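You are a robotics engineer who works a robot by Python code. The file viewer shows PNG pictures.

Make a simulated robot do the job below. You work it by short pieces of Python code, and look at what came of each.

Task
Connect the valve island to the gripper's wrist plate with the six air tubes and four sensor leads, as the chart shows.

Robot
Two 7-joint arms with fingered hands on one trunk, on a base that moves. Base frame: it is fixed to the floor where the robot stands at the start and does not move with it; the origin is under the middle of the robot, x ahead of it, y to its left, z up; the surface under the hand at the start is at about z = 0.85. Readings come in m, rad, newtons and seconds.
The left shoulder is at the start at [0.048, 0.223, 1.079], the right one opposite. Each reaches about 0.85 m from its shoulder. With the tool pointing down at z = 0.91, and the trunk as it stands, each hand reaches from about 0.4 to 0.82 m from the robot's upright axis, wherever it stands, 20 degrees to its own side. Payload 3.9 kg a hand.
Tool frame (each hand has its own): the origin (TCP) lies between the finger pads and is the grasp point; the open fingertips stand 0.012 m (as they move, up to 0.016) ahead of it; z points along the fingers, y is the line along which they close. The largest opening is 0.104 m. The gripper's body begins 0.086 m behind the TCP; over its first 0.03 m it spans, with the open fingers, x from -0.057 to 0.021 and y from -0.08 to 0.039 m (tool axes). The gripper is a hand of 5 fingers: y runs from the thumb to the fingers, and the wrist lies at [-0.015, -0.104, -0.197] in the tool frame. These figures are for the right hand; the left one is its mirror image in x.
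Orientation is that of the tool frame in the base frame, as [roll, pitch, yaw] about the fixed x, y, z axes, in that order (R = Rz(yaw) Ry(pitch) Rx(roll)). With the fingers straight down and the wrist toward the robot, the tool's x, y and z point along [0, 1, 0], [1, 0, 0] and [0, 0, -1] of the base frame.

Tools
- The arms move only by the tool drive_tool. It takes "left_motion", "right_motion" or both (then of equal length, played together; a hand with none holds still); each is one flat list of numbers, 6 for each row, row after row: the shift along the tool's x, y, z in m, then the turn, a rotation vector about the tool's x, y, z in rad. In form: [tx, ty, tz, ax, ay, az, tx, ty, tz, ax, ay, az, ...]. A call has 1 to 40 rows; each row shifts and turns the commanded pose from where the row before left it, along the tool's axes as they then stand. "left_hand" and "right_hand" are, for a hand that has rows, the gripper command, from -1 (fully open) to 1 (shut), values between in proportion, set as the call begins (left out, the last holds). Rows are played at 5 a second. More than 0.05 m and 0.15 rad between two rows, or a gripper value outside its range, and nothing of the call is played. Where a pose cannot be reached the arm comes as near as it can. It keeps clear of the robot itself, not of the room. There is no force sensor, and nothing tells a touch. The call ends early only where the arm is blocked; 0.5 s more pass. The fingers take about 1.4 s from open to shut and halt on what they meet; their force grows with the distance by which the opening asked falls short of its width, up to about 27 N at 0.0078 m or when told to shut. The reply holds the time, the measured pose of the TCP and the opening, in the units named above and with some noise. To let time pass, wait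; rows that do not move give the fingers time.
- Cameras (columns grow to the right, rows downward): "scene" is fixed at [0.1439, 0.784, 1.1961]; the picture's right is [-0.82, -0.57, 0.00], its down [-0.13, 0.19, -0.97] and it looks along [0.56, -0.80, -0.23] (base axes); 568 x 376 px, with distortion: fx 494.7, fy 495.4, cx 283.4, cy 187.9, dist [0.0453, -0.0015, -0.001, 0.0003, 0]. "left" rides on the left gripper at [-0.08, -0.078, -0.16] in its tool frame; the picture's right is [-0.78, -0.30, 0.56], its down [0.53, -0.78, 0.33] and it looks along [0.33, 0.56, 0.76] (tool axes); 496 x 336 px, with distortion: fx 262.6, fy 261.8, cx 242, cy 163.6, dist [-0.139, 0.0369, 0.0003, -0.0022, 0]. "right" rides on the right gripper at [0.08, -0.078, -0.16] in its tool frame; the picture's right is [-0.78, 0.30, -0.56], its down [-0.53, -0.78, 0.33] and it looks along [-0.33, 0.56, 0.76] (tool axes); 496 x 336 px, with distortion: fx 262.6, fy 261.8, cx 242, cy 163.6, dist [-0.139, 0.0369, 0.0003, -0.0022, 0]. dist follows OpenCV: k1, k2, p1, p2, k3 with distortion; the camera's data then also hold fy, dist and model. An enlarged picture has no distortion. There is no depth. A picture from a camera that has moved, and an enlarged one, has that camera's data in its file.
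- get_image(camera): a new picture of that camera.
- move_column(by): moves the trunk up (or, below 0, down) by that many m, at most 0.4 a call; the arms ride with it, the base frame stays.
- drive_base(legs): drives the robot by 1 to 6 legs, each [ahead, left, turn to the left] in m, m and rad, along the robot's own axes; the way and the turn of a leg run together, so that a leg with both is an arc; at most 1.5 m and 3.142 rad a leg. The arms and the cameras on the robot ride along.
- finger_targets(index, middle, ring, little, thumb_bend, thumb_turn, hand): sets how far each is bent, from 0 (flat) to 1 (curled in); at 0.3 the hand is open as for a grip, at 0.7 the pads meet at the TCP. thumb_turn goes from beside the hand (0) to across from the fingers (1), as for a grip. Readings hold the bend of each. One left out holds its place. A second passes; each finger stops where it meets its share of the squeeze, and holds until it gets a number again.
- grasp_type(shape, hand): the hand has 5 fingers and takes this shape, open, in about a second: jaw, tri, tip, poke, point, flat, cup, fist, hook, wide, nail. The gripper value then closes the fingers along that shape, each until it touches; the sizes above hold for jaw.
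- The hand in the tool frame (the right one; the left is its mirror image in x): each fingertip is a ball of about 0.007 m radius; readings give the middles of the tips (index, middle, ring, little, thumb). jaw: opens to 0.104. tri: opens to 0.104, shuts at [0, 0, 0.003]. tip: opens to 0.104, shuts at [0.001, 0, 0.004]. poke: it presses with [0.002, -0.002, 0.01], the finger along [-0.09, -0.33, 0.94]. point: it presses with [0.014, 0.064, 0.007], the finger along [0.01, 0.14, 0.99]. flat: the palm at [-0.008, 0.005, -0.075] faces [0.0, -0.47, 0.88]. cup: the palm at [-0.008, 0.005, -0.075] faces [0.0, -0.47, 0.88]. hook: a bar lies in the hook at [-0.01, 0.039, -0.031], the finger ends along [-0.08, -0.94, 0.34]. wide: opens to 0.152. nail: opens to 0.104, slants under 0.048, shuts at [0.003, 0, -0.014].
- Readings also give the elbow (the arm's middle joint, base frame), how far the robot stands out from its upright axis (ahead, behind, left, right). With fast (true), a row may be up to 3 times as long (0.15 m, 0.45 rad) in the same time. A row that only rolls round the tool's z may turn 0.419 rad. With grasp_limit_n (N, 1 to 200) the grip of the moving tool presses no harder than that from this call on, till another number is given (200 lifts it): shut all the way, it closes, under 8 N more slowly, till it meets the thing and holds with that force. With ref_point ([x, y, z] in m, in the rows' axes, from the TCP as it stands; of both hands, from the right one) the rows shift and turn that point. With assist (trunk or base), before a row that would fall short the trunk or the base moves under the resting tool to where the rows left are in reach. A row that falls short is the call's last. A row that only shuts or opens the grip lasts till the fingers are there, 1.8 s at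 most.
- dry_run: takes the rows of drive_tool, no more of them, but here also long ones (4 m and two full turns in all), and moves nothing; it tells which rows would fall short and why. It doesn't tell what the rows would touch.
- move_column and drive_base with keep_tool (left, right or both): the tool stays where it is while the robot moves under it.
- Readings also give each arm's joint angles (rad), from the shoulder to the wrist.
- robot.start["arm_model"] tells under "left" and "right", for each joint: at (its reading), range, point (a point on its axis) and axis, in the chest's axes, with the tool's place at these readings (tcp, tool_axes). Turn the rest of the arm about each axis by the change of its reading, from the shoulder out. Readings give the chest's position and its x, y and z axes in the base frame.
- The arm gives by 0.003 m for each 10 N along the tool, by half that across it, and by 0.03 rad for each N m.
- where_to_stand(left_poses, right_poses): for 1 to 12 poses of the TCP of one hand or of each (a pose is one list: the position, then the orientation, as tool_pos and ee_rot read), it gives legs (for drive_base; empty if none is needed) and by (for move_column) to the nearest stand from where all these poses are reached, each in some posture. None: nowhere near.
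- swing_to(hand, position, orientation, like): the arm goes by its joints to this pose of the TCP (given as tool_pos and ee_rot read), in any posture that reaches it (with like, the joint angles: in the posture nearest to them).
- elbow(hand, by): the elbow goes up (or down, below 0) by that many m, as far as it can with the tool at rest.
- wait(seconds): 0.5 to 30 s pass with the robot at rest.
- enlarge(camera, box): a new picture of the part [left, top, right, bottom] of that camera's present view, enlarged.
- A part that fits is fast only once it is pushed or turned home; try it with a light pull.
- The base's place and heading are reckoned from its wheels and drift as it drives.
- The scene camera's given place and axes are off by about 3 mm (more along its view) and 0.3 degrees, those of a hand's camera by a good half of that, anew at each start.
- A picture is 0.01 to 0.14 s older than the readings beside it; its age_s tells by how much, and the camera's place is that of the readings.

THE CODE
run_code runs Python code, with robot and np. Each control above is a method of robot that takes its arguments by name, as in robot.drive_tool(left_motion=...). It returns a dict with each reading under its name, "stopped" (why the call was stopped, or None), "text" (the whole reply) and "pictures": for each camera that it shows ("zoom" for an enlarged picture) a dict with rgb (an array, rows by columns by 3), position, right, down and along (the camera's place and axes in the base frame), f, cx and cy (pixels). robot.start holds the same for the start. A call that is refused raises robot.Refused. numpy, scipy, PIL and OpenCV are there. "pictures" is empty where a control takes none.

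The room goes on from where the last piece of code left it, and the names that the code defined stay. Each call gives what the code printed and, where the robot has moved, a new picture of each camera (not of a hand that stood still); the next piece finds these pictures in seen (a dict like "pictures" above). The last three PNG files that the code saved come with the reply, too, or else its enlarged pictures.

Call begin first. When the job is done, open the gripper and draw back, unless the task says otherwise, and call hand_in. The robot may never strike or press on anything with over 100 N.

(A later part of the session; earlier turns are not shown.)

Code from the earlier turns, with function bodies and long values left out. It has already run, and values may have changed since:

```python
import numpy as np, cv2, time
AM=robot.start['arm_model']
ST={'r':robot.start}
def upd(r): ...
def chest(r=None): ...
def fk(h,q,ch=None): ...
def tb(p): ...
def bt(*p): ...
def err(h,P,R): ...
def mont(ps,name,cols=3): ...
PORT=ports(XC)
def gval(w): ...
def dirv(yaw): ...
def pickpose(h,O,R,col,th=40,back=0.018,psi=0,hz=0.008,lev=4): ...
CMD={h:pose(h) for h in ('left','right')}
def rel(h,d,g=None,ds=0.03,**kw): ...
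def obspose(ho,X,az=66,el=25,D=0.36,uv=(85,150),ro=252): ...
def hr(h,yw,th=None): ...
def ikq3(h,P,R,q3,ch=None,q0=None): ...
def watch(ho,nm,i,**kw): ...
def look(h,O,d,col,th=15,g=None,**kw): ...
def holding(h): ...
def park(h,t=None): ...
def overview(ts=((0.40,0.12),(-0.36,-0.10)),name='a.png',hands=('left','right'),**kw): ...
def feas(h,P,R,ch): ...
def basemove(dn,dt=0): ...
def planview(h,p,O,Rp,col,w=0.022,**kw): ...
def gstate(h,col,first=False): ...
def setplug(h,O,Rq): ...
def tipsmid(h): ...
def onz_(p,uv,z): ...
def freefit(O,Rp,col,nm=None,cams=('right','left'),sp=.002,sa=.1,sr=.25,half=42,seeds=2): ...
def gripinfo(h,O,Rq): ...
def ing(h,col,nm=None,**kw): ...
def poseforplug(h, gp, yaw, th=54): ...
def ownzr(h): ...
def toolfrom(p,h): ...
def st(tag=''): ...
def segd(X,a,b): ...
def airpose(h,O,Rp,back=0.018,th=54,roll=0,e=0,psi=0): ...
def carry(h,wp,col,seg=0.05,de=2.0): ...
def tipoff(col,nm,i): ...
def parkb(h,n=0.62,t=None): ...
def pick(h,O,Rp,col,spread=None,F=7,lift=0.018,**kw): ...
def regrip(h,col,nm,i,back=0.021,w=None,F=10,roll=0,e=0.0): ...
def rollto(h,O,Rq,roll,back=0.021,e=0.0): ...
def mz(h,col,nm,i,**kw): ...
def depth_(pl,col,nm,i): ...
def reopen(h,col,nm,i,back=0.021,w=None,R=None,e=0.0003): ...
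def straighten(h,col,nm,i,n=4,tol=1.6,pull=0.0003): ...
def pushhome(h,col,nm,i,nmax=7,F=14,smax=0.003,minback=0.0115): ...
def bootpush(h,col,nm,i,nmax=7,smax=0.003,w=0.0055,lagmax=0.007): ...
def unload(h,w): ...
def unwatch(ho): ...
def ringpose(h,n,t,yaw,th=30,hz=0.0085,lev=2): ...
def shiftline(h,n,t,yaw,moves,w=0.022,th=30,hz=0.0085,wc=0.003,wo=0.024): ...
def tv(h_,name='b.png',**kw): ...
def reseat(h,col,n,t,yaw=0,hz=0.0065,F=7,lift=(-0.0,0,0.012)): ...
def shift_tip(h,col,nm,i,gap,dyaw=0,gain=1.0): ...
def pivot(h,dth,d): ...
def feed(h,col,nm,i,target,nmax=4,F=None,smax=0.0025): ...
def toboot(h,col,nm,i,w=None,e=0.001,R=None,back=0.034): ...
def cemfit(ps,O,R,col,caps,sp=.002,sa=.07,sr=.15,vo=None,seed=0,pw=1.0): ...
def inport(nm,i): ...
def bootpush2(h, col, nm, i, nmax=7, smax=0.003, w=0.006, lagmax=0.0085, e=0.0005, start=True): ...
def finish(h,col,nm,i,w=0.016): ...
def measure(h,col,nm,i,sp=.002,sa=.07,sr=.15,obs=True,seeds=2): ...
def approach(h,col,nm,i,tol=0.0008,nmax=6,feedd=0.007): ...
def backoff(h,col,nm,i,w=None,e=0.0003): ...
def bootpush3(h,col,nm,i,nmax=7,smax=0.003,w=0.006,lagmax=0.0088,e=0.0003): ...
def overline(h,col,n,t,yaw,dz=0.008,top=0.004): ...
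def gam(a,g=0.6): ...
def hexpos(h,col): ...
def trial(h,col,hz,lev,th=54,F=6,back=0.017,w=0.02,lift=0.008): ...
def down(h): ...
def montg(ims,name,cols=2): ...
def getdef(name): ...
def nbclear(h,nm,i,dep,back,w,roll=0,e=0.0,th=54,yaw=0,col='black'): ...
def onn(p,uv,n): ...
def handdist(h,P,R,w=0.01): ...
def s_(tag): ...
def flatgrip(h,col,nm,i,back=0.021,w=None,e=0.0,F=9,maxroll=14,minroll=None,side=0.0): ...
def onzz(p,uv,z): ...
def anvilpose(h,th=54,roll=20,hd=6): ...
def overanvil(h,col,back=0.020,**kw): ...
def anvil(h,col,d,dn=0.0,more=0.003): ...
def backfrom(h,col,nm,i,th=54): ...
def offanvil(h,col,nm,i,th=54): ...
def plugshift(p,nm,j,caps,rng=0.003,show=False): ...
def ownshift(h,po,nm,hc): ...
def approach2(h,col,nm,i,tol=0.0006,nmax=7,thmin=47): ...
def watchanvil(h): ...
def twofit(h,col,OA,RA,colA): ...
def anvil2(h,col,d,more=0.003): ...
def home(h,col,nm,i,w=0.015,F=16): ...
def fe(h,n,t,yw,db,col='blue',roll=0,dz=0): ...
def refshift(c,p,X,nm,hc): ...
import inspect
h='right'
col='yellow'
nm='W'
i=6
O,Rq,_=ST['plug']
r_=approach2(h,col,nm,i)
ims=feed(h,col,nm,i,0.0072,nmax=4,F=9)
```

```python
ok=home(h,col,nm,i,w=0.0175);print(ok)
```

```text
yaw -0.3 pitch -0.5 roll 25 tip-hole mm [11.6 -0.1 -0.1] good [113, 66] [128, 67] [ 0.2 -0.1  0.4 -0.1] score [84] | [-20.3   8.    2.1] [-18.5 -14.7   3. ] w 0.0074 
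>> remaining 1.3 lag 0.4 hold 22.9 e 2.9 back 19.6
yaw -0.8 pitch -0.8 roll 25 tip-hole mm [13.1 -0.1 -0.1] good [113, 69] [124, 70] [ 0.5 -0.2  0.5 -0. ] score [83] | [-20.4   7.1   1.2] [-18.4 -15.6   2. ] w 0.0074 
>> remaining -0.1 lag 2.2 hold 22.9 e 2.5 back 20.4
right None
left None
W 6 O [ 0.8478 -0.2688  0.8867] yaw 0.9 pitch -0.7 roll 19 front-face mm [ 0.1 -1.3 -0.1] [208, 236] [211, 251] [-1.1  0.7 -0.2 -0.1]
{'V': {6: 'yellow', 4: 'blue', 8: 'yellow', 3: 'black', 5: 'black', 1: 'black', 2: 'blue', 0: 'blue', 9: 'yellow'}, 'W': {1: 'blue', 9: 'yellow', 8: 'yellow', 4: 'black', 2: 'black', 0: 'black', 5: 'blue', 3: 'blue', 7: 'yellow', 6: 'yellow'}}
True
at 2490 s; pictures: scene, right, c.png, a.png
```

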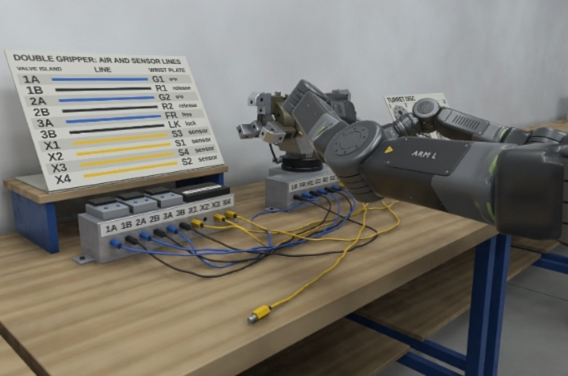

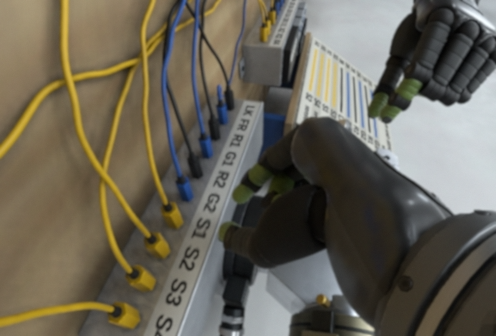

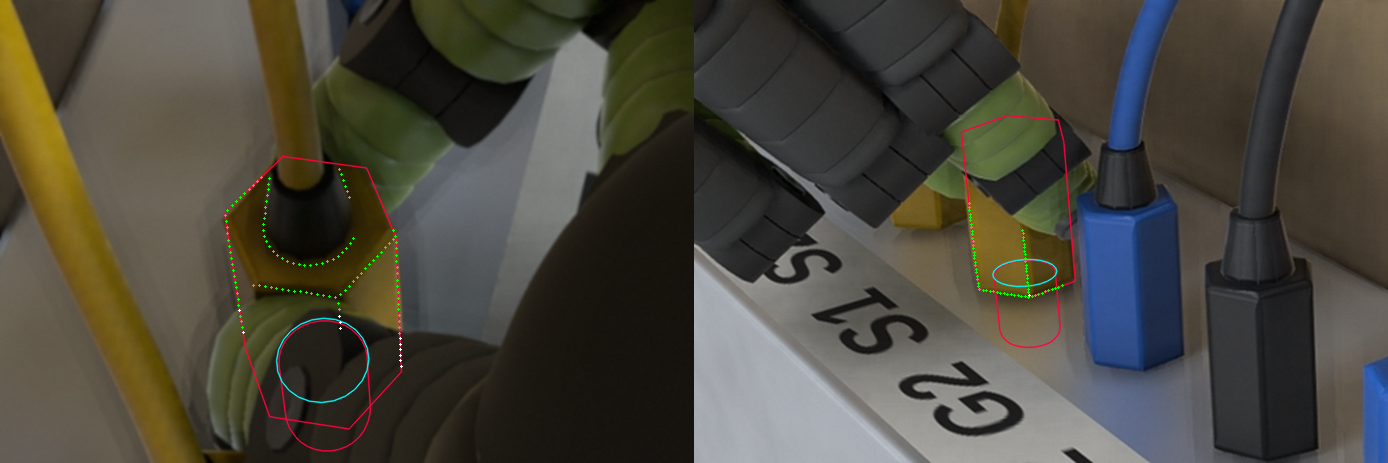

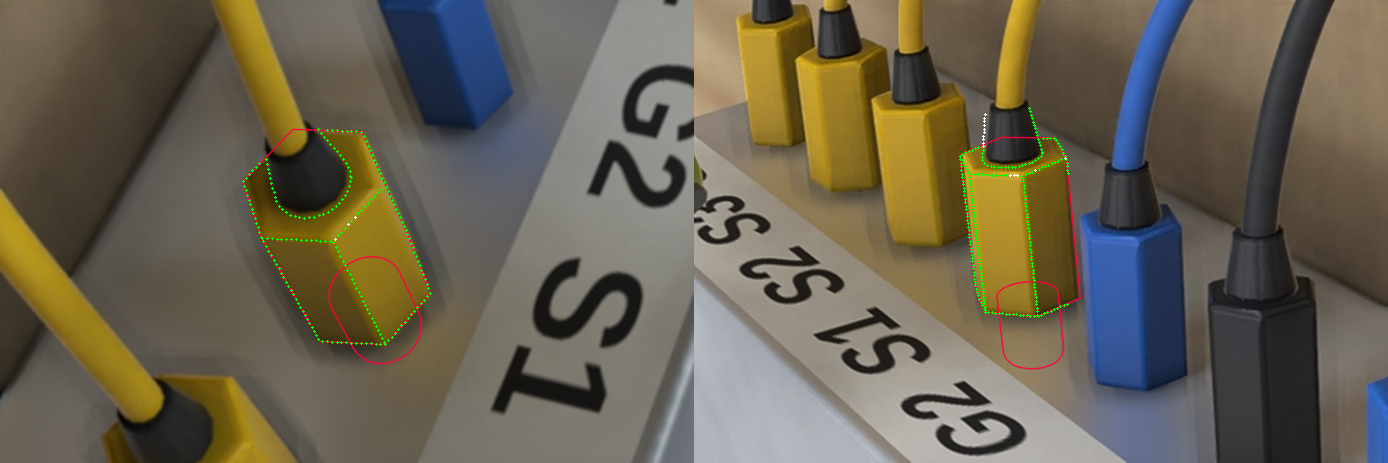

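```python
unwatch('left');park('right');overview(name='b.png')
```

```text
at 2514 s; pictures: scene, right, left, b.png
```

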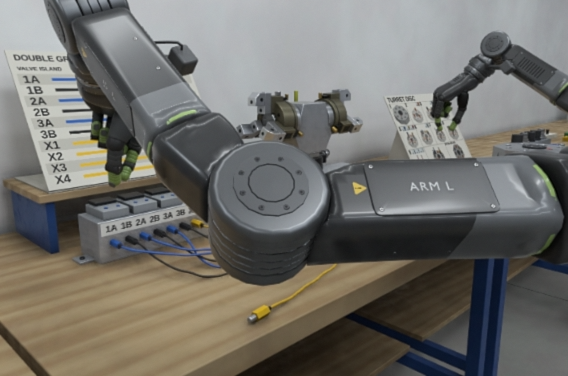

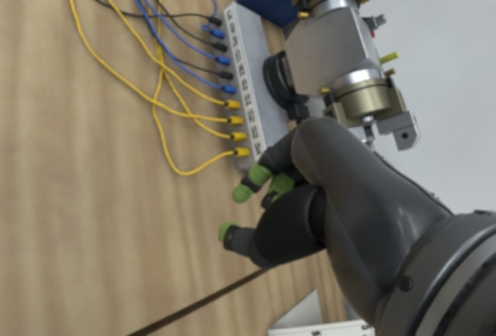

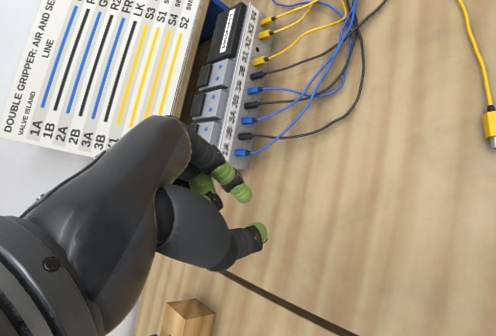

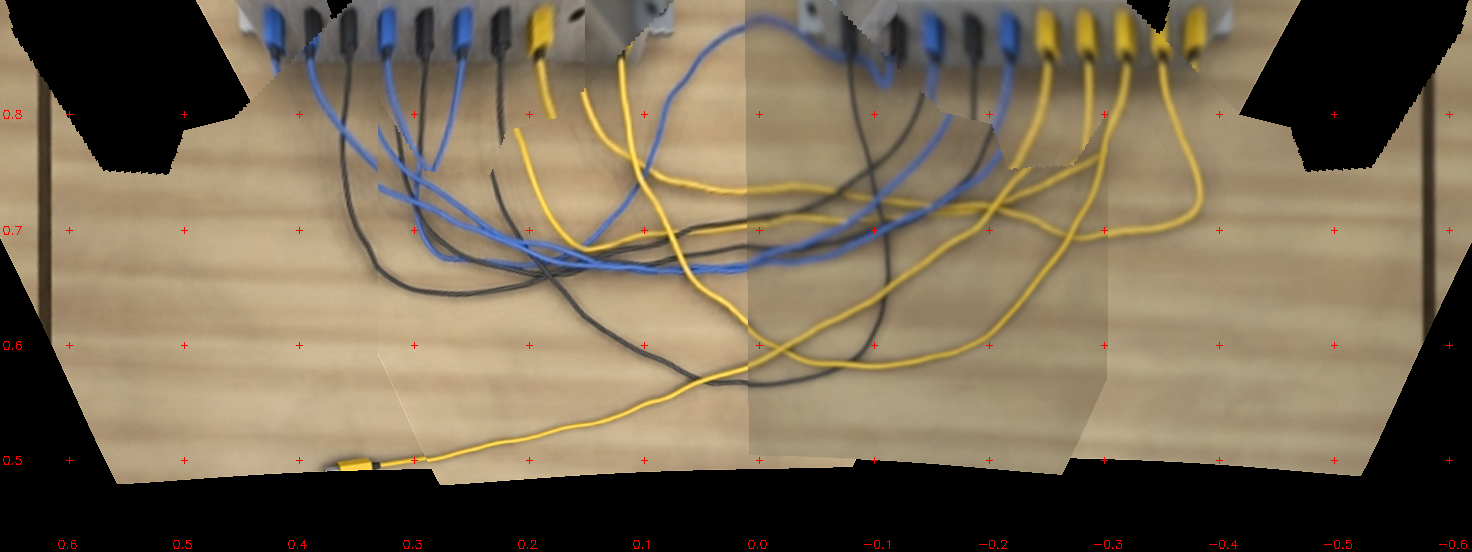

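```python
h='left';col='yellow';nm='V';i=7
O,Rp,im,p=look(h,bt(0.493,0.363,0.856),dirv(95),col,g=gval(0.024),ya=12)
print(tb(O),tb(Rp[:,0]))
P,R=pickpose(h,O,Rp,col,th=54,hz=0.005,lev=1.5,back=0.0195);print(feas(h,P,R,None))
mont([im,planview(h,p,O,Rp,col,w=0.023,back=0.0195,hz=0.005,lev=1.5,th=54)],'a.png')
```

```text
O [0.4872 0.3663 0.856 ] yaw 97.9 pitch 0.0 roll 0 [106] 102 0.02 moved 0.5
[0.4872 0.3663 0.856 ] [-0.1382  0.9904  0.    ]
(np.float64(0.1), -2.3, np.float64(-1.9))
at 2521 s; pictures: scene, left, a.png
```

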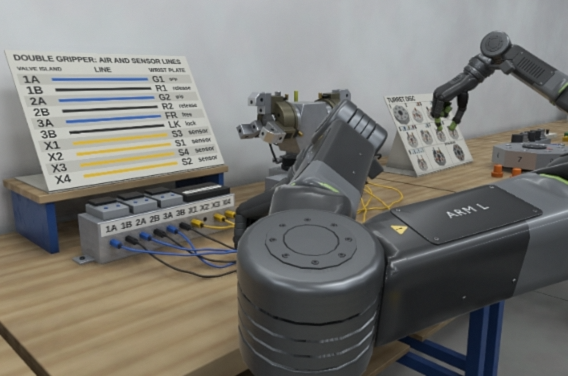

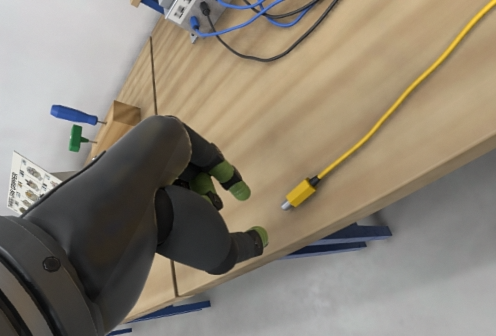

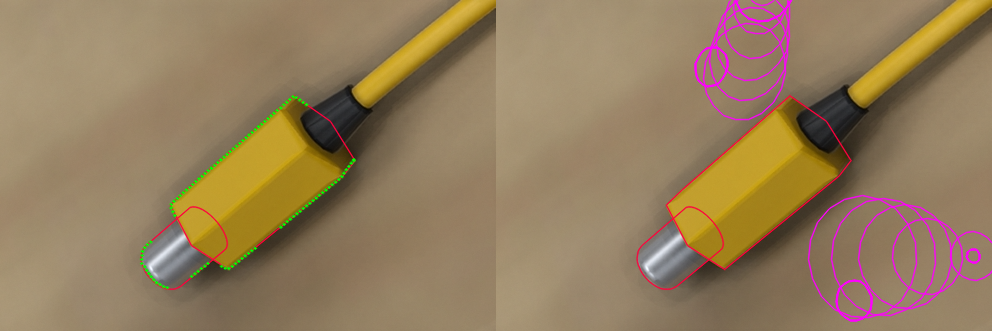

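```python
rg=np.array(AM[h]['range']);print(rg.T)
q=None
for q3 in (-1.3,-1.8,-2.0,-2.3,-2.6):
    e,q=ikq3(h,P,R,q3,None,q0=q);print(q3,round(e,4),q.round(2),fk(h,q)[2][3].round(3))
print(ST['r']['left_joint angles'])
print(getdef('descend'));print(getdef('pickpose'))
```

```text
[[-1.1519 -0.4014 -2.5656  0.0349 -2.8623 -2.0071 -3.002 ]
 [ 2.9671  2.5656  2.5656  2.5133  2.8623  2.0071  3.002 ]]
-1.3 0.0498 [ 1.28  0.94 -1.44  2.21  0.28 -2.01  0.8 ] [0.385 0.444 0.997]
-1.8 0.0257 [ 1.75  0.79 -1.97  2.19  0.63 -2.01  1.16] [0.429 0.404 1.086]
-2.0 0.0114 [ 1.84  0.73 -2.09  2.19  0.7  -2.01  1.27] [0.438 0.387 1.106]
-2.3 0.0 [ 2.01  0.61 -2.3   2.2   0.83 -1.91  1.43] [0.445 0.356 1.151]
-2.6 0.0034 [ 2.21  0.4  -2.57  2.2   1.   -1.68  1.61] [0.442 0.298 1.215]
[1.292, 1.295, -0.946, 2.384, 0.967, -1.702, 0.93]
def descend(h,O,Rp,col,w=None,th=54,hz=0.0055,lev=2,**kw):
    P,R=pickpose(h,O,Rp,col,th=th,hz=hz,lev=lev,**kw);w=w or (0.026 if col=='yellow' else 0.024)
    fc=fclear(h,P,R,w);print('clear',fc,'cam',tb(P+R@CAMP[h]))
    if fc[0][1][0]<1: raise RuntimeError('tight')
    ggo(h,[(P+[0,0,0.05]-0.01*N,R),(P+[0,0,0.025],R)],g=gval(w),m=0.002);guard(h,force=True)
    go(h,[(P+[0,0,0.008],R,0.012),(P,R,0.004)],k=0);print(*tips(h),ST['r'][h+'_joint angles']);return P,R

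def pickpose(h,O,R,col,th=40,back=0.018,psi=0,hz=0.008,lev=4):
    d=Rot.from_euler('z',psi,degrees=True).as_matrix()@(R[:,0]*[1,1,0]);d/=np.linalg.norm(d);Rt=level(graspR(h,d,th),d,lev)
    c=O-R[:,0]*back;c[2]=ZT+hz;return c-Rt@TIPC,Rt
at 2521 s; pictures: none, as the robot has not moved
```

```python
c0,C0=chest();tp=tb(PORT[nm][i])[1];print(tp)
Pi,Ri=bt(0.825,tp,0.89),hr(h,0)
for dn,dt in [(0,0),(-0.03,0),(0,-0.05),(0,0.05),(-0.03,0.05),(-0.02,0.03),(-0.03,-0.05)]:
    ch=(c0+bt(dn,dt,0),C0)
    print(dn,dt,'pick',feas(h,P,R,ch),'ins',feas(h,Pi,Ri,ch),'watch',[feas('right',*obspose('right',PORT[nm][i],az=a),ch) for a in (56,60)])
```

```text
0.19231791523219255
0 0 pick (np.float64(0.1), -2.3, np.float64(-1.9)) ins (np.float64(0.95), -1.3, np.float64(-0.6)) watch [(np.float64(0.61), -0.8, np.float64(-0.9)), (np.float64(0.57), -0.8, np.float64(-1.0))]
-0.03 0 pick (np.float64(0.16), -2.3, np.float64(-1.8)) ins (np.float64(0.69), -1.3, np.float64(-0.6)) watch [(np.float64(0.52), -0.8, np.float64(-1.0)), (np.float64(0.45), -0.8, np.float64(-1.1))]
0 -0.05 pick (np.float64(0.13), -2.3, np.float64(-1.9)) ins (np.float64(0.91), -0.8, np.float64(-0.8)) watch [(np.float64(0.59), -1.3, np.float64(-0.7)), (np.float64(0.46), -0.8, np.float64(-1.0))]
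0 0.05 pick (np.float64(0.11), -2.3, np.float64(-1.9)) ins (np.float64(0.87), -1.3, np.float64(-0.5)) watch [(np.float64(0.71), -0.8, np.float64(-1.0)), (np.float64(0.67), -0.8, np.float64(-1.1))]
-0.03 0.05 pick (np.float64(0.16), -2.3, np.float64(-1.8)) ins (np.float64(0.71), -1.3, np.float64(-0.6)) watch [(np.float64(0.62), -0.8, np.float64(-1.0)), (np.float64(0.52), -0.8, np.float64(-1.1))]
-0.02 0.03 pick (np.float64(0.14), -2.3, np.float64(-1.9)) ins (np.float64(0.81), -1.3, np.float64(-0.6)) watch [(np.float64(0.62), -0.8, np.float64(-1.0)), (np.float64(0.56), -0.8, np.float64(-1.1))]
-0.03 -0.05 pick (np.float64(0.2), -2.3, np.float64(-1.8)) ins (np.float64(0.63), -0.8, np.float64(-0.9)) watch [(np.float64(0.46), -1.3, np.float64(-0.8)), (np.float64(0.28), -0.8, np.float64(-1.0))]
at 2521 s; pictures: none, as the robot has not moved
```

```python
print(tb(CMD[h][0]),tb(CMD['right'][0]))
rel(h,(0.02,0,0.03),ds=0.02,k=0,quiet=True)
basemove(-0.03)
O,Rp,im,p=look(h,O,Rp[:,0],col,g=gval(0.024),ya=12)
print(tb(O),tb(Rp[:,0]))
P,R=pickpose(h,O,Rp,col,th=54,hz=0.005,lev=1.5,back=0.0195);print(feas(h,P,R,None))
mont([im,planview(h,p,O,Rp,col,w=0.023,back=0.0195,hz=0.005,lev=1.5,th=54)],'a.png')
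```

```text
[0.471  0.3629 0.9274] [ 0.6329 -0.4461  1.0563]
base [0.0293 0.03   0.    ] -0.181
O [0.4885 0.3668 0.856 ] yaw 98.0 pitch 0.0 roll 0 [118] 113 0.02 moved 0.3
[0.4885 0.3668 0.856 ] [-0.1388  0.9903  0.    ]
(np.float64(0.16), -2.3, np.float64(-1.8))
at 2525 s; pictures: scene, right, left, a.png
```

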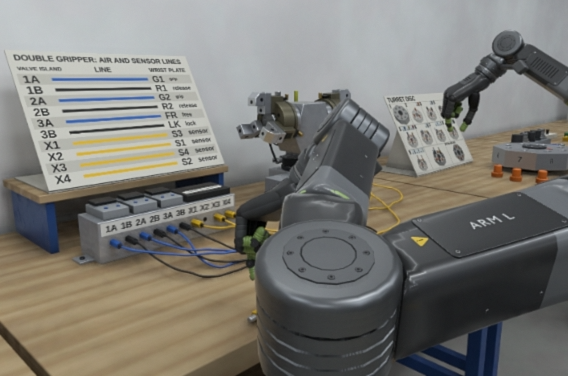

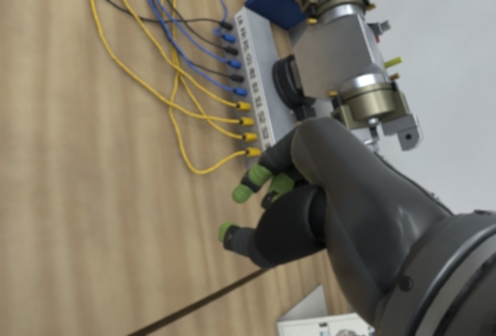

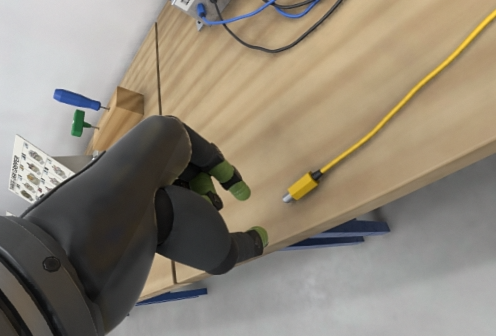

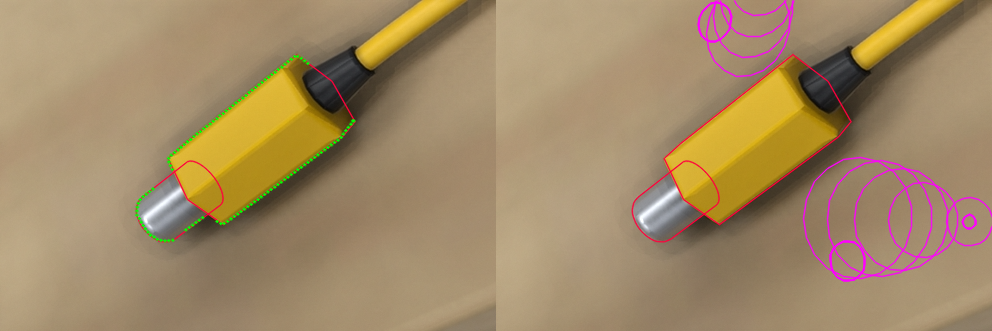

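```python
print([ (k,v) for k,v in ST['r'].items() if 'elbow' in k],ST['r']['left_joint angles'])
r=upd(robot.elbow(hand='left',by=0.12));print([ (k,v) for k,v in ST['r'].items() if 'elbow' in k],ST['r']['left_joint angles'],err(h,*CMD[h]))
s=pick(h,O,Rp,col,w=0.023,back=0.0195,hz=0.005,lev=1.5,th=54,lift=0.014,F=7);print(s)
```

```text
[('left_elbow', [0.2932, 0.5126, 1.0436]), ('right_elbow', [0.17, -0.505, 1.0992])] [1.297, 1.225, -0.946, 2.292, 0.93, -1.735, 0.929]
[('left_elbow', [0.2742, 0.5107, 1.1569]), ('right_elbow', [0.17, -0.505, 1.0992])] [2.419, 1.215, -2.222, 2.29, 1.073, -1.4, 1.143] (array([ 0.0006,  0.0003, -0.0008]), array([-0.0149,  0.036 ,  0.094 ]))
clear [('V4b', (258.6, 3)), ('V3b', (259.6, 3))] cam [0.4394 0.1606 0.8835]
left at [0.4932 0.3436 0.8585] err mm [-1.1  0.8 -2.1] deg [-0.2  0.1 -0.1] w 0.0219
[0.5115 0.3495 0.8568] [0.4739 0.345  0.8576] [2.032, 0.59, -2.302, 2.103, 0.841, -1.847, 1.367]
open: e -0.6 flat 27 pitch -0 yaw -0
closed: e -0.2 flat 25 pitch 0 yaw -4
hold 0.0267
lifted: e 0.7 flat -21 pitch -0 yaw -4
(np.float64(0.6902886117434683), np.float64(-21.37586639962717), np.float64(-0.07121264455110304), np.float64(-3.5597360708067205))
at 2534 s; pictures: scene, left, a.png
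```

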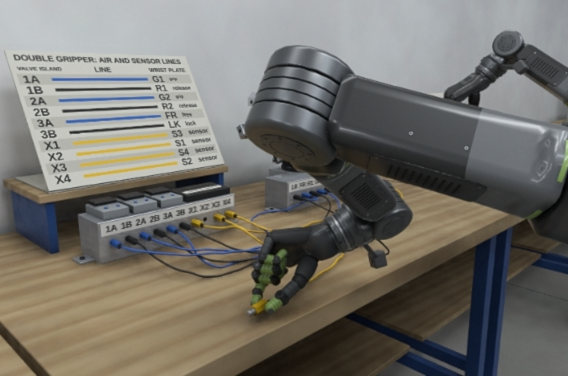

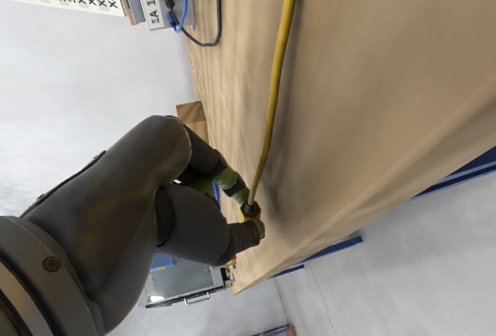

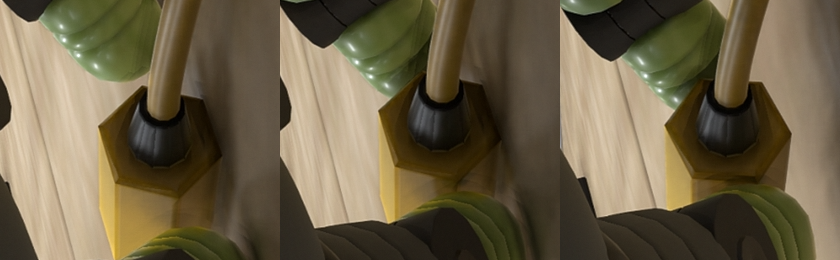

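```python
carry(h,[(bt(0.52,0.32,0.895),hr(h,82)),(bt(0.60,0.265,0.925),hr(h,50)),(bt(0.68,0.215,0.935),hr(h,20)),(bt(0.745,tp,0.925),hr(h,0))],col,seg=0.05,de=2.0)
```

```text
[0.506 0.332 0.883] e 0.7 flat -21 pitch 0 yaw -4 q6 -1.775
[0.52  0.32  0.895] e 0.3 flat -21 pitch 1 yaw -2 q6 -1.693
[0.546 0.302 0.905] e 0.1 flat -17 pitch 3 yaw -3 q6 -1.592
[0.573 0.283 0.915] e 0.2 flat -16 pitch 2 yaw -2 q6 -1.412
[0.6   0.265 0.925] e 0.7 flat -19 pitch 0 yaw -1 q6 -1.197
[0.627 0.248 0.928] e 0.6 flat -17 pitch 1 yaw -0 q6 -0.96
[0.654 0.232 0.932] e 0.6 flat -15 pitch 2 yaw -2 q6 -0.901
[0.68  0.215 0.935] e 0.6 flat -16 pitch 2 yaw -2 q6 -0.812
[0.713 0.204 0.93 ] e 0.6 flat -15 pitch 3 yaw -2 q6 -0.63
[0.745 0.192 0.925] e 0.6 flat -14 pitch 4 yaw -3 q6 -0.63
at 2550 s; pictures: scene, left, c.png
```

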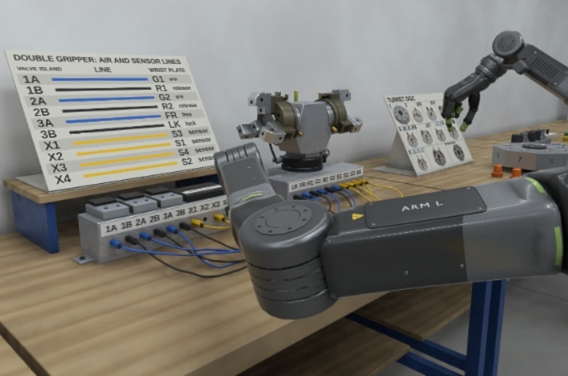

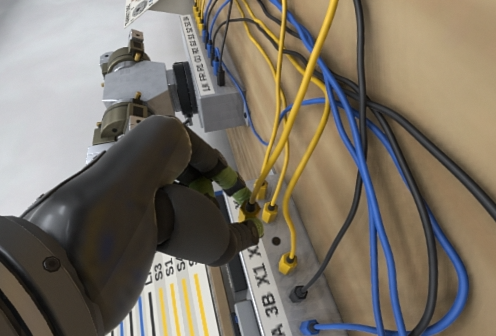

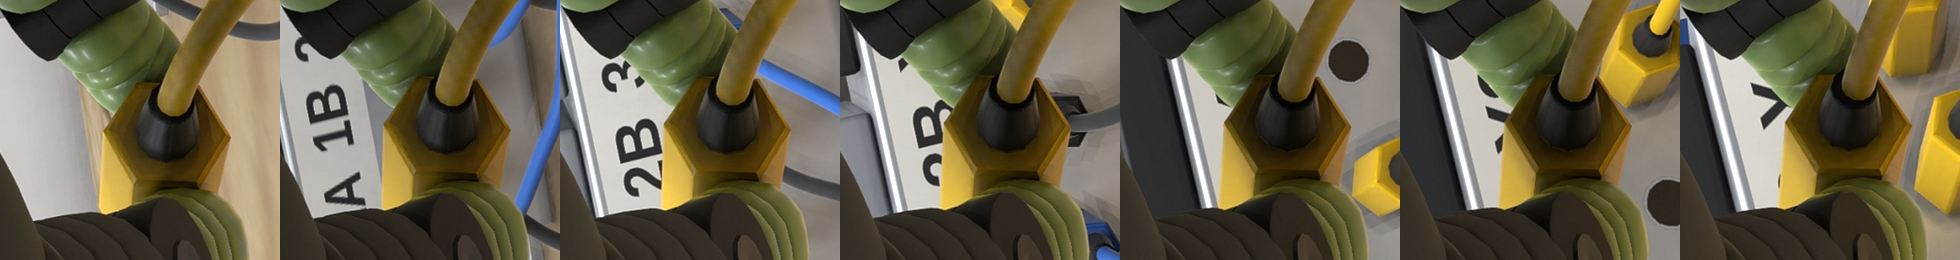

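```python
print(getdef('handdist'))
for az in (56,58,60,62,64):
    P,R=obspose('right',PORT[nm][i],az=az);print(az,tb(P).round(3),feas('right',P,R,None))
print(tb(CMD['right'][0]),ST['r']['left_elbow'],ST['r']['left_joint angles'])
```

```text
None
56 [0.769 0.076 1.063] (np.float64(0.52), -0.8, np.float64(-1.0))
58 [0.773 0.074 1.063] (np.float64(0.5), -0.8, np.float64(-1.0))
60 [0.777 0.072 1.063] (np.float64(0.46), -0.8, np.float64(-1.1))
62 [0.782 0.07  1.063] (np.float64(0.19), -0.8, np.float64(-1.2))
64 [0.786 0.068 1.063] None
[ 0.6022 -0.4454  1.0556] [0.4056, 0.3852, 1.0097] [1.41, 0.705, -1.176, 1.349, 1.581, -0.63, -1.429]
at 2550 s; pictures: none, as the robot has not moved
```

```python
watch('right',nm,i,az=60)
carry(h,[(bt(0.78,tp,0.905),hr(h,0))],col,seg=0.05,de=2.0)
print(getdef('zoomat'));print(getdef('tv'));print(getdef('rot_view'))
```

```text
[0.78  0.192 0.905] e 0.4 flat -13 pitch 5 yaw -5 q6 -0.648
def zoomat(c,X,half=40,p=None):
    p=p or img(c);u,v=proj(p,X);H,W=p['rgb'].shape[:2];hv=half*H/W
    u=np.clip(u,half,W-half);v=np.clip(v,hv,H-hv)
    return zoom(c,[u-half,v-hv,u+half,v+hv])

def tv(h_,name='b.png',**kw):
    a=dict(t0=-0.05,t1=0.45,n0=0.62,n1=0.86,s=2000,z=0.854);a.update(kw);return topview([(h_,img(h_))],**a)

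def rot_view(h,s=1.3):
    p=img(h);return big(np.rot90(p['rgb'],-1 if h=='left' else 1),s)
at 2559 s; pictures: scene, right, left, c.png
```

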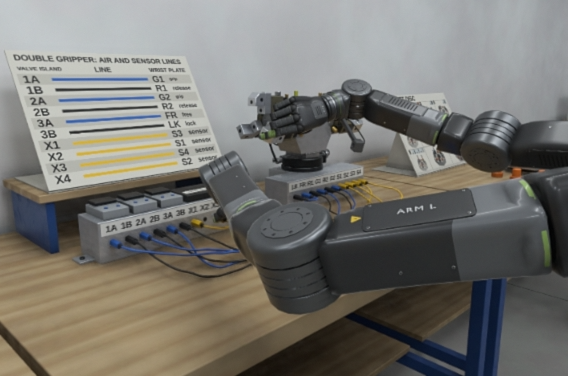

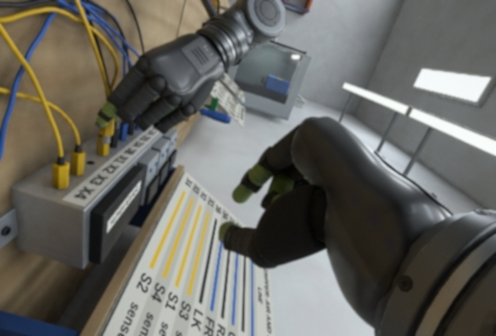

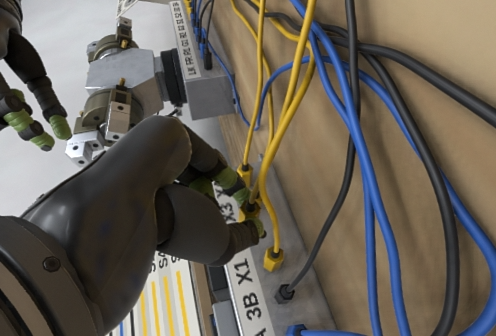

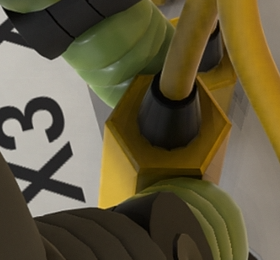

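```python
carry(h,[(bt(0.788,tp,0.897),hr(h,0)),(bt(0.792,tp,0.890),hr(h,0))],col,seg=0.05,de=2.0)
r_=measure(h,col,nm,i,sp=.003,sa=.1,sr=.3)
O,Rq,_=ST['plug'];gripinfo(h,O,Rq)
montg(r_[2],'a.png',2)
```

```text
[0.788 0.192 0.897] e 0.8 flat -15 pitch 6 yaw -7 q6 -0.637
[0.792 0.192 0.89 ] e 0.5 flat -13 pitch 4 yaw -7 q6 -0.635
own holes [ 0.7 -3.7][6] [ 0.3 -3. ][5] | obs holes [-0.3  1.6] [7]
O [0.8157 0.1969 0.8859] yaw 1.8 pitch 0.9 roll -16 tip-hole mm [-18.2   5.   -0.6] good [95, 146] [109, 153] [-0.2  0.1 -0.3 -0.2] score [104, 102] spread 0.0
tips in plug [-21.8 -15.3  -1. ] [-21.8  11.1   1.3] w 0.0078
grip: e 1.8 mm, off-flats -10 deg, back 19.8/19.9, sep 26.5
at 2560 s; pictures: scene, left, c.png, a.png
```

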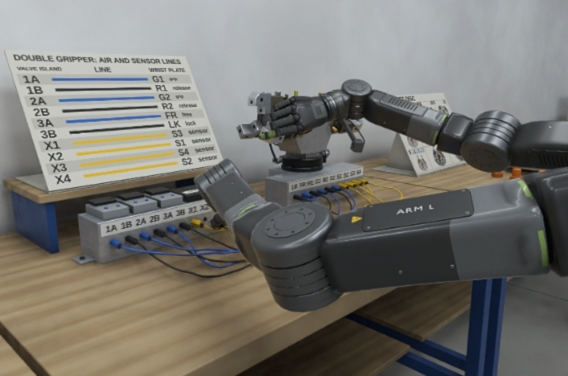

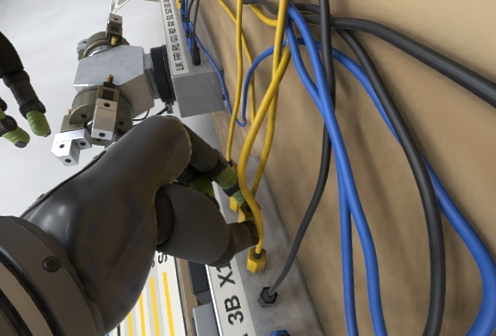

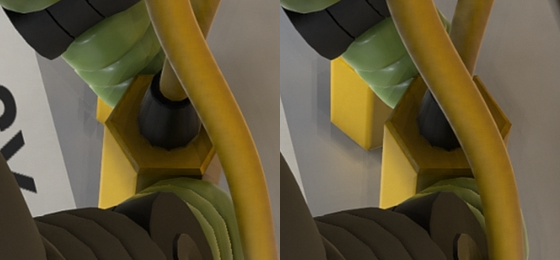

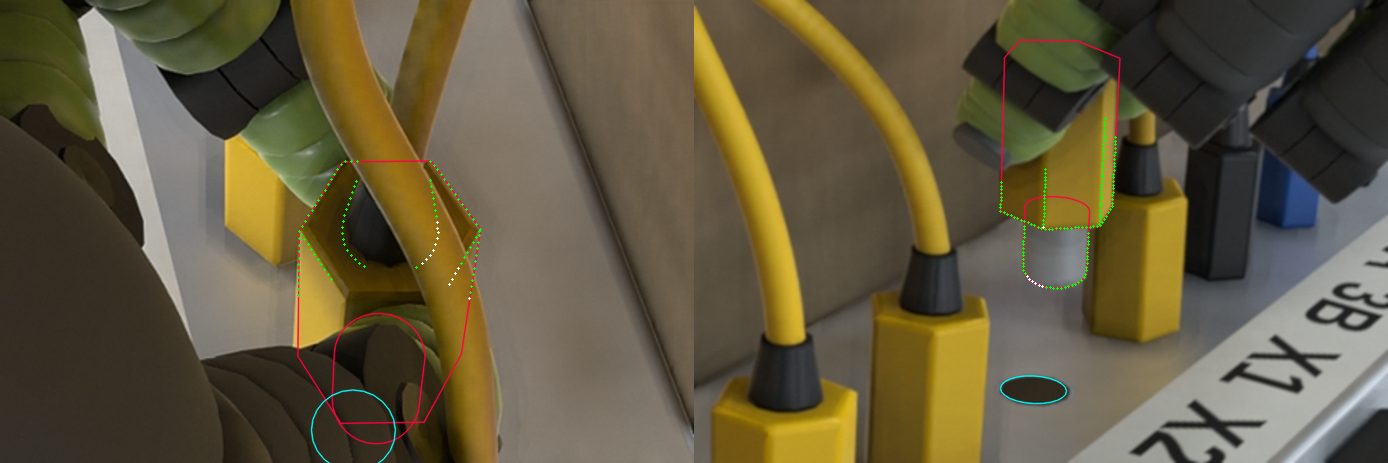

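```python
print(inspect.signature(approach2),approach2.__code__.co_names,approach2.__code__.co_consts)
print(getdef('approach'));print(getdef('mz'));print(getdef('align'));print(getdef('measure'))
```

```text
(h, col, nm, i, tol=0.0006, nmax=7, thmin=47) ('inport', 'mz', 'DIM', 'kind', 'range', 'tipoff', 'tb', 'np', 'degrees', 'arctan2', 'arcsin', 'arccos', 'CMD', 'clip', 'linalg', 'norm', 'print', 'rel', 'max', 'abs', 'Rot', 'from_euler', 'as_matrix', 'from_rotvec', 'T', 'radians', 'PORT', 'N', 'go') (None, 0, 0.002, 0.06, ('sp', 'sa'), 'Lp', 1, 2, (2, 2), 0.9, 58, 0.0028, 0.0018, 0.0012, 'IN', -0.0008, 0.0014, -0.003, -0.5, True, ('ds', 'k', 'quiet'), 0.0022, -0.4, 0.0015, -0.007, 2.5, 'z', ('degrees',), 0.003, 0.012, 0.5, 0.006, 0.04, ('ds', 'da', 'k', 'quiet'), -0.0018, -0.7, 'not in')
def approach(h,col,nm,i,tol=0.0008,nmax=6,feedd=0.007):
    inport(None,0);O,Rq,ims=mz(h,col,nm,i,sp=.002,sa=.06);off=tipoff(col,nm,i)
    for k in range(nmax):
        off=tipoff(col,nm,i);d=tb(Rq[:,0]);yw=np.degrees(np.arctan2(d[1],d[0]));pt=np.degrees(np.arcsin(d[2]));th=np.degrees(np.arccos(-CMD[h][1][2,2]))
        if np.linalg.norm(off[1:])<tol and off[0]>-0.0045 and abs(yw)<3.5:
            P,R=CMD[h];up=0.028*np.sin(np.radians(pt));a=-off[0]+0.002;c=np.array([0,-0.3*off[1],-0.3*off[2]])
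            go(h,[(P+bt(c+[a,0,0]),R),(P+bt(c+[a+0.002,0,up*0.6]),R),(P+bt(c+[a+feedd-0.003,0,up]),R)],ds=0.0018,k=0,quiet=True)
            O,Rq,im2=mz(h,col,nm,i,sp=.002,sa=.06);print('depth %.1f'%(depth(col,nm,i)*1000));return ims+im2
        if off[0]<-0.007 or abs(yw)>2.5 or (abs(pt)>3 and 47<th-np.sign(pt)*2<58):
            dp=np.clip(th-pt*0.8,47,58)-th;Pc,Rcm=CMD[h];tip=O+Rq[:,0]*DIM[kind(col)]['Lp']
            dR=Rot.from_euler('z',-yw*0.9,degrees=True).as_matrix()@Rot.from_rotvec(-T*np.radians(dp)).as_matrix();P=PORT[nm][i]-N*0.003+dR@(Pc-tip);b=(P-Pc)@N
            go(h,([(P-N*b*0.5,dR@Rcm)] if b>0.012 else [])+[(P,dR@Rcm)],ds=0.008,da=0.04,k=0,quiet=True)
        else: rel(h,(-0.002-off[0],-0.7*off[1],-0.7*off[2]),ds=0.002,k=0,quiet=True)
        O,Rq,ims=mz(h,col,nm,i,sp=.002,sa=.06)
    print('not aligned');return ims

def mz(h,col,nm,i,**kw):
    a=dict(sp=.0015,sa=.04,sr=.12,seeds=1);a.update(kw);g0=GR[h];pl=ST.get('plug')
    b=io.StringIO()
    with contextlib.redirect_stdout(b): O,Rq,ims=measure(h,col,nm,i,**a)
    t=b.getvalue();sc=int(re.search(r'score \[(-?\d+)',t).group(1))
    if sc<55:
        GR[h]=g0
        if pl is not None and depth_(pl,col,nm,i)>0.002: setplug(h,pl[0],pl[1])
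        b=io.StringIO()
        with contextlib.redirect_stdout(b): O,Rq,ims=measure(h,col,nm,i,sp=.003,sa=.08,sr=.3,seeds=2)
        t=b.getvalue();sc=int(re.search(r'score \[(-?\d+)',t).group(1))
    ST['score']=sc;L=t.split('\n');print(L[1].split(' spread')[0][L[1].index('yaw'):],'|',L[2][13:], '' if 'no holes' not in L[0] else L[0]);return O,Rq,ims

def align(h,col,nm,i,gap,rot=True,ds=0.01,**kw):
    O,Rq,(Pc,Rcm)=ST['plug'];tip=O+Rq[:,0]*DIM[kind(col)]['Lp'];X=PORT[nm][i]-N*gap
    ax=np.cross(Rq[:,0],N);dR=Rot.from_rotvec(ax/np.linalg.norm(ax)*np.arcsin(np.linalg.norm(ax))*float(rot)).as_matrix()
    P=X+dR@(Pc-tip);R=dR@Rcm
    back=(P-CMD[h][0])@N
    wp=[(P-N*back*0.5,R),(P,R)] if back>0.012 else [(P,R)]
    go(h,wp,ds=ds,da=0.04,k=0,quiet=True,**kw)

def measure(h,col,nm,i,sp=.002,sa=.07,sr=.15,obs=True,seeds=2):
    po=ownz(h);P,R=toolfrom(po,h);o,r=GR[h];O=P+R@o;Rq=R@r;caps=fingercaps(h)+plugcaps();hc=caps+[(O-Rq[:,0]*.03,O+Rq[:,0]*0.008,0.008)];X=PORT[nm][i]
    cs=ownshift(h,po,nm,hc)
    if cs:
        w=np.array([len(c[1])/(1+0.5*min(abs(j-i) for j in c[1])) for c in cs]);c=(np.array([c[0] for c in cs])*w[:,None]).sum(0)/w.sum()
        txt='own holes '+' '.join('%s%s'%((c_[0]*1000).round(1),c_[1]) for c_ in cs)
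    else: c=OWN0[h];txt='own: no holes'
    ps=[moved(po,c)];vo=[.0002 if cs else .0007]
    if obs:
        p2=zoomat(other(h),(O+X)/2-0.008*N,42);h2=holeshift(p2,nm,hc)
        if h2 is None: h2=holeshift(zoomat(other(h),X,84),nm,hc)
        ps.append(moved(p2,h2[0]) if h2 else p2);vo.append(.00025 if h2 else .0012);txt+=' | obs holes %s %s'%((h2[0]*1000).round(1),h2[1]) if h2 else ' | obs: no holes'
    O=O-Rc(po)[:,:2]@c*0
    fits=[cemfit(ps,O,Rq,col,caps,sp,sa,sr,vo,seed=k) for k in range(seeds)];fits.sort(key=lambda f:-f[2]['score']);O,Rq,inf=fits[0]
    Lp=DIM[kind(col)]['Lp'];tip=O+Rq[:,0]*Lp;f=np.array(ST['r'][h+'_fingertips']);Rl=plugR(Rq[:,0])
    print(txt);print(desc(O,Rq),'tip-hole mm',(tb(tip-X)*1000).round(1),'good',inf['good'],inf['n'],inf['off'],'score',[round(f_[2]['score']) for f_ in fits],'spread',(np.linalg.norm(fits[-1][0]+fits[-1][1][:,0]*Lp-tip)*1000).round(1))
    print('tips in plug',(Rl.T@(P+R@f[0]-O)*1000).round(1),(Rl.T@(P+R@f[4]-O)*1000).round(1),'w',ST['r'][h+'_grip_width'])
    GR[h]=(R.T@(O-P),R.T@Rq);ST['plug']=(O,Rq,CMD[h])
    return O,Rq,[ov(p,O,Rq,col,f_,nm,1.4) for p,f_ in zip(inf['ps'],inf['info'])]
at 2560 s; pictures: none, as the robot has not moved
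```

```python
r_=approach2(h,col,nm,i);montg(r_[-2:],'a.png',2)
```

```text
yaw 1.4 pitch 1.0 roll -16 tip-hole mm [-18.3   4.7  -0.5] good [93, 144] [107, 152] [-0.2  0.2 -0.3 -0.2] score [103] | [-21.6 -15.2  -1. ] [-21.8  11.2   1.3] w 0.0078 
yaw -2.3 pitch -0.1 roll -18 tip-hole mm [-3.6 -0.3  0. ] good [75, 131] [82, 134] [-0.1  0.1 -0.1 -0.1] score [85] | [-19.8 -15.8   0.5] [-21.2   9.1   2.2] w 0.0073 
yaw -2.2 pitch 0.2 roll -19 tip-hole mm [ 2.1 -0.3 -0.4] good [61, 114] [78, 115] [-0.   0.  -0.1 -0. ] score [75] | [-21.1 -16.1   0.1] [-22.5   8.8   1.8] w 0.0073 
IN
at 2562 s; pictures: scene, left, a.png
```

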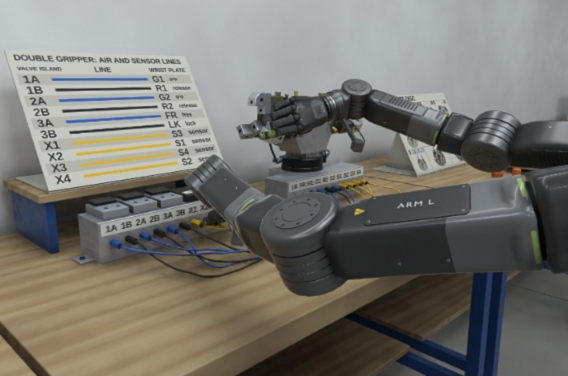

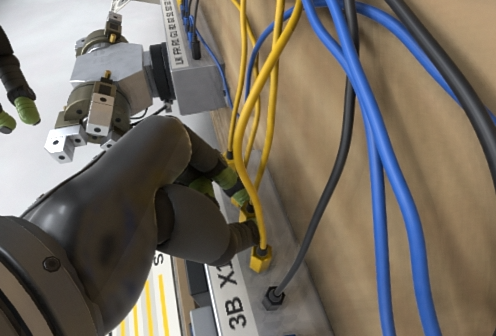

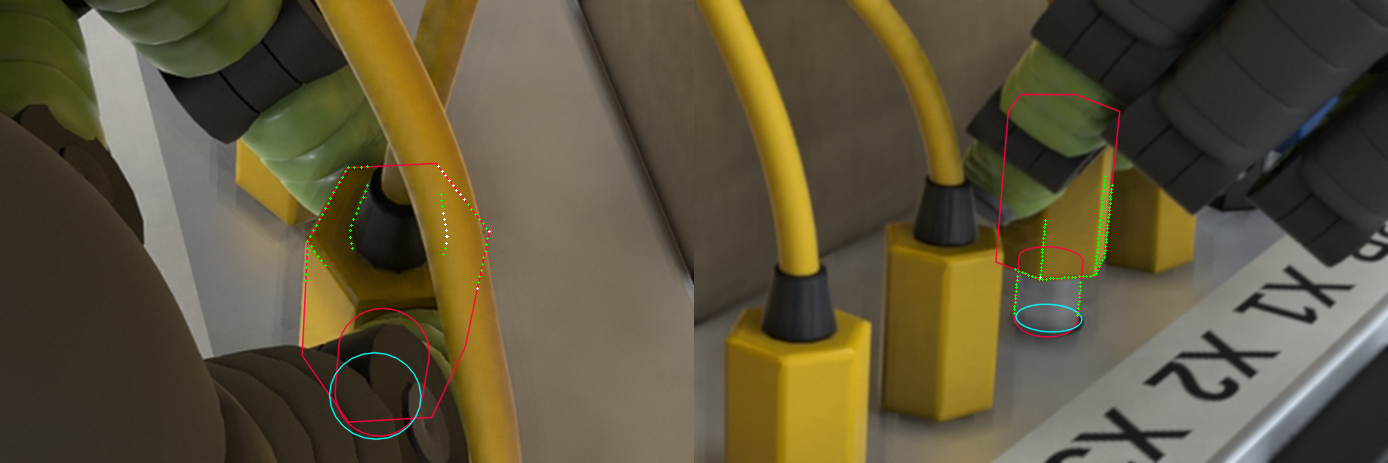

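```python
inport(nm,i);mz(h,col,nm,i)
ims=feed(h,col,nm,i,0.0072,nmax=4,F=9);montg(ims,'a.png',2)
```

```text
yaw -1.6 pitch 0.8 roll -21 tip-hole mm [ 2.1 -0.   0. ] good [65, 89] [79, 90] [-0.   0.1 -0.4 -0. ] score [70] | [-21.3 -16.    0.1] [-22.4   8.9   1.8] w 0.0073 
yaw -0.4 pitch -0.5 roll -23 tip-hole mm [ 4. -0. -0.] good [58, 76] [79, 77] [-0.1  0.1 -0.5 -0.1] score [63] | [-22.3 -14.2   0.9] [-23.8   9.8   1.1] w 0.0066 
>> depth 4.0 lag -0.1 hold 24.1 e 2.1 back 20.1
yaw -0.0 pitch -0.2 roll -24 tip-hole mm [ 5. -0. -0.] good [60, 79] [80, 80] [-0.1  0.  -0.2 -0.1] score [65] | [-22.5 -13.9  -0.3] [-23.   10.4   0. ] w 0.007 
>> depth 5.0 lag 2.4 hold 24.3 e 2.3 back 21.7
yaw -1.0 pitch -0.3 roll -25 tip-hole mm [ 7.3 -0.1 -0. ] good [78, 67] [94, 68] [-0.2  0.2 -0.4 -0.2] score [68] | [-21.7 -13.9   0.6] [-22.6  10.3   1. ] w 0.0073 
>> depth 7.3 lag 0.4 hold 24.3 e 2.5 back 19.5
at 2564 s; pictures: scene, left, a.png
```

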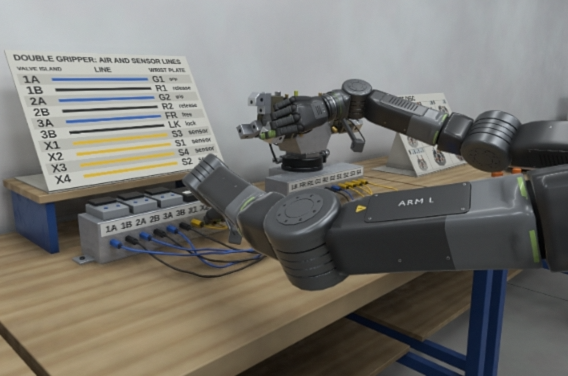

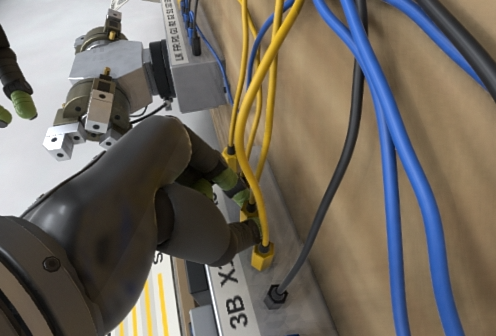

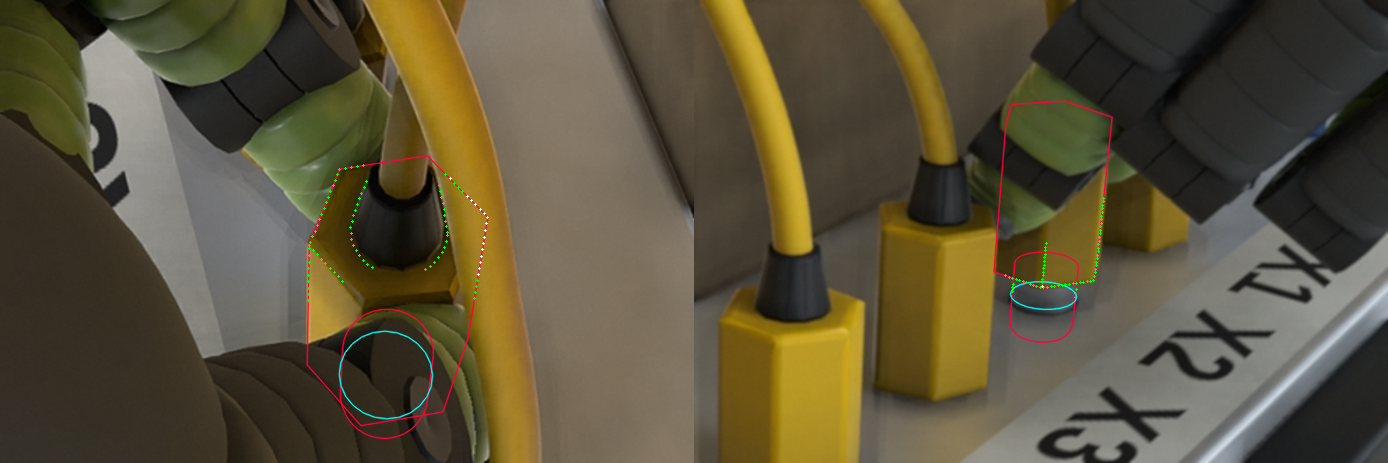

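```python
ok=home(h,col,nm,i,w=0.0175);print(ok)
```

```text
yaw -1.3 pitch 0.4 roll -26 tip-hole mm [ 8.8 -0.2  0. ] good [59, 61] [76, 62] [-0.1  0.2 -0.5 -0.3] score [59] | [-20.6 -12.8   0.1] [-21.6   8.8   0.5] w 0.0076 
>> remaining 4.2 lag 1.7 hold 21.7 e 2.3 back 19.5
yaw -0.7 pitch -0.4 roll -26 tip-hole mm [ 9.8 -0.1 -0. ] good [70, 55] [80, 56] [-0.2  0.2 -0.4 -0.2] score [63] | [-21.1 -13.2   0.3] [-21.9   8.4   0.8] w 0.0076 
>> remaining 3.2 lag 2.3 hold 21.7 e 0.9 back 18.1
yaw -1.4 pitch -0.5 roll -27 tip-hole mm [13.9 -0.3 -0.1] good [70, 59] [70, 60] [-0.5  0.3 -0.2 -0.4] score [65] | [-20.  -13.7   0.8] [-21.    8.    1.3] w 0.008 
>> remaining -0.9 lag 2.9 hold 21.7 e 1.8 back 19.8
left None
right None
V 7 O [0.8473 0.1905 0.8868] yaw -0.1 pitch -0.2 roll -24 front-face mm [ 0.5 -1.8  0.1] [200, 190] [208, 197] [ 0.6 -1.   0.3  0. ]
{'V': {6: 'yellow', 4: 'blue', 8: 'yellow', 3: 'black', 5: 'black', 1: 'black', 2: 'blue', 0: 'blue', 9: 'yellow', 7: 'yellow'}, 'W': {1: 'blue', 9: 'yellow', 8: 'yellow', 4: 'black', 2: 'black', 0: 'black', 5: 'blue', 3: 'blue', 7: 'yellow', 6: 'yellow'}}
True
at 2573 s; pictures: scene, left, c.png, a.png
```

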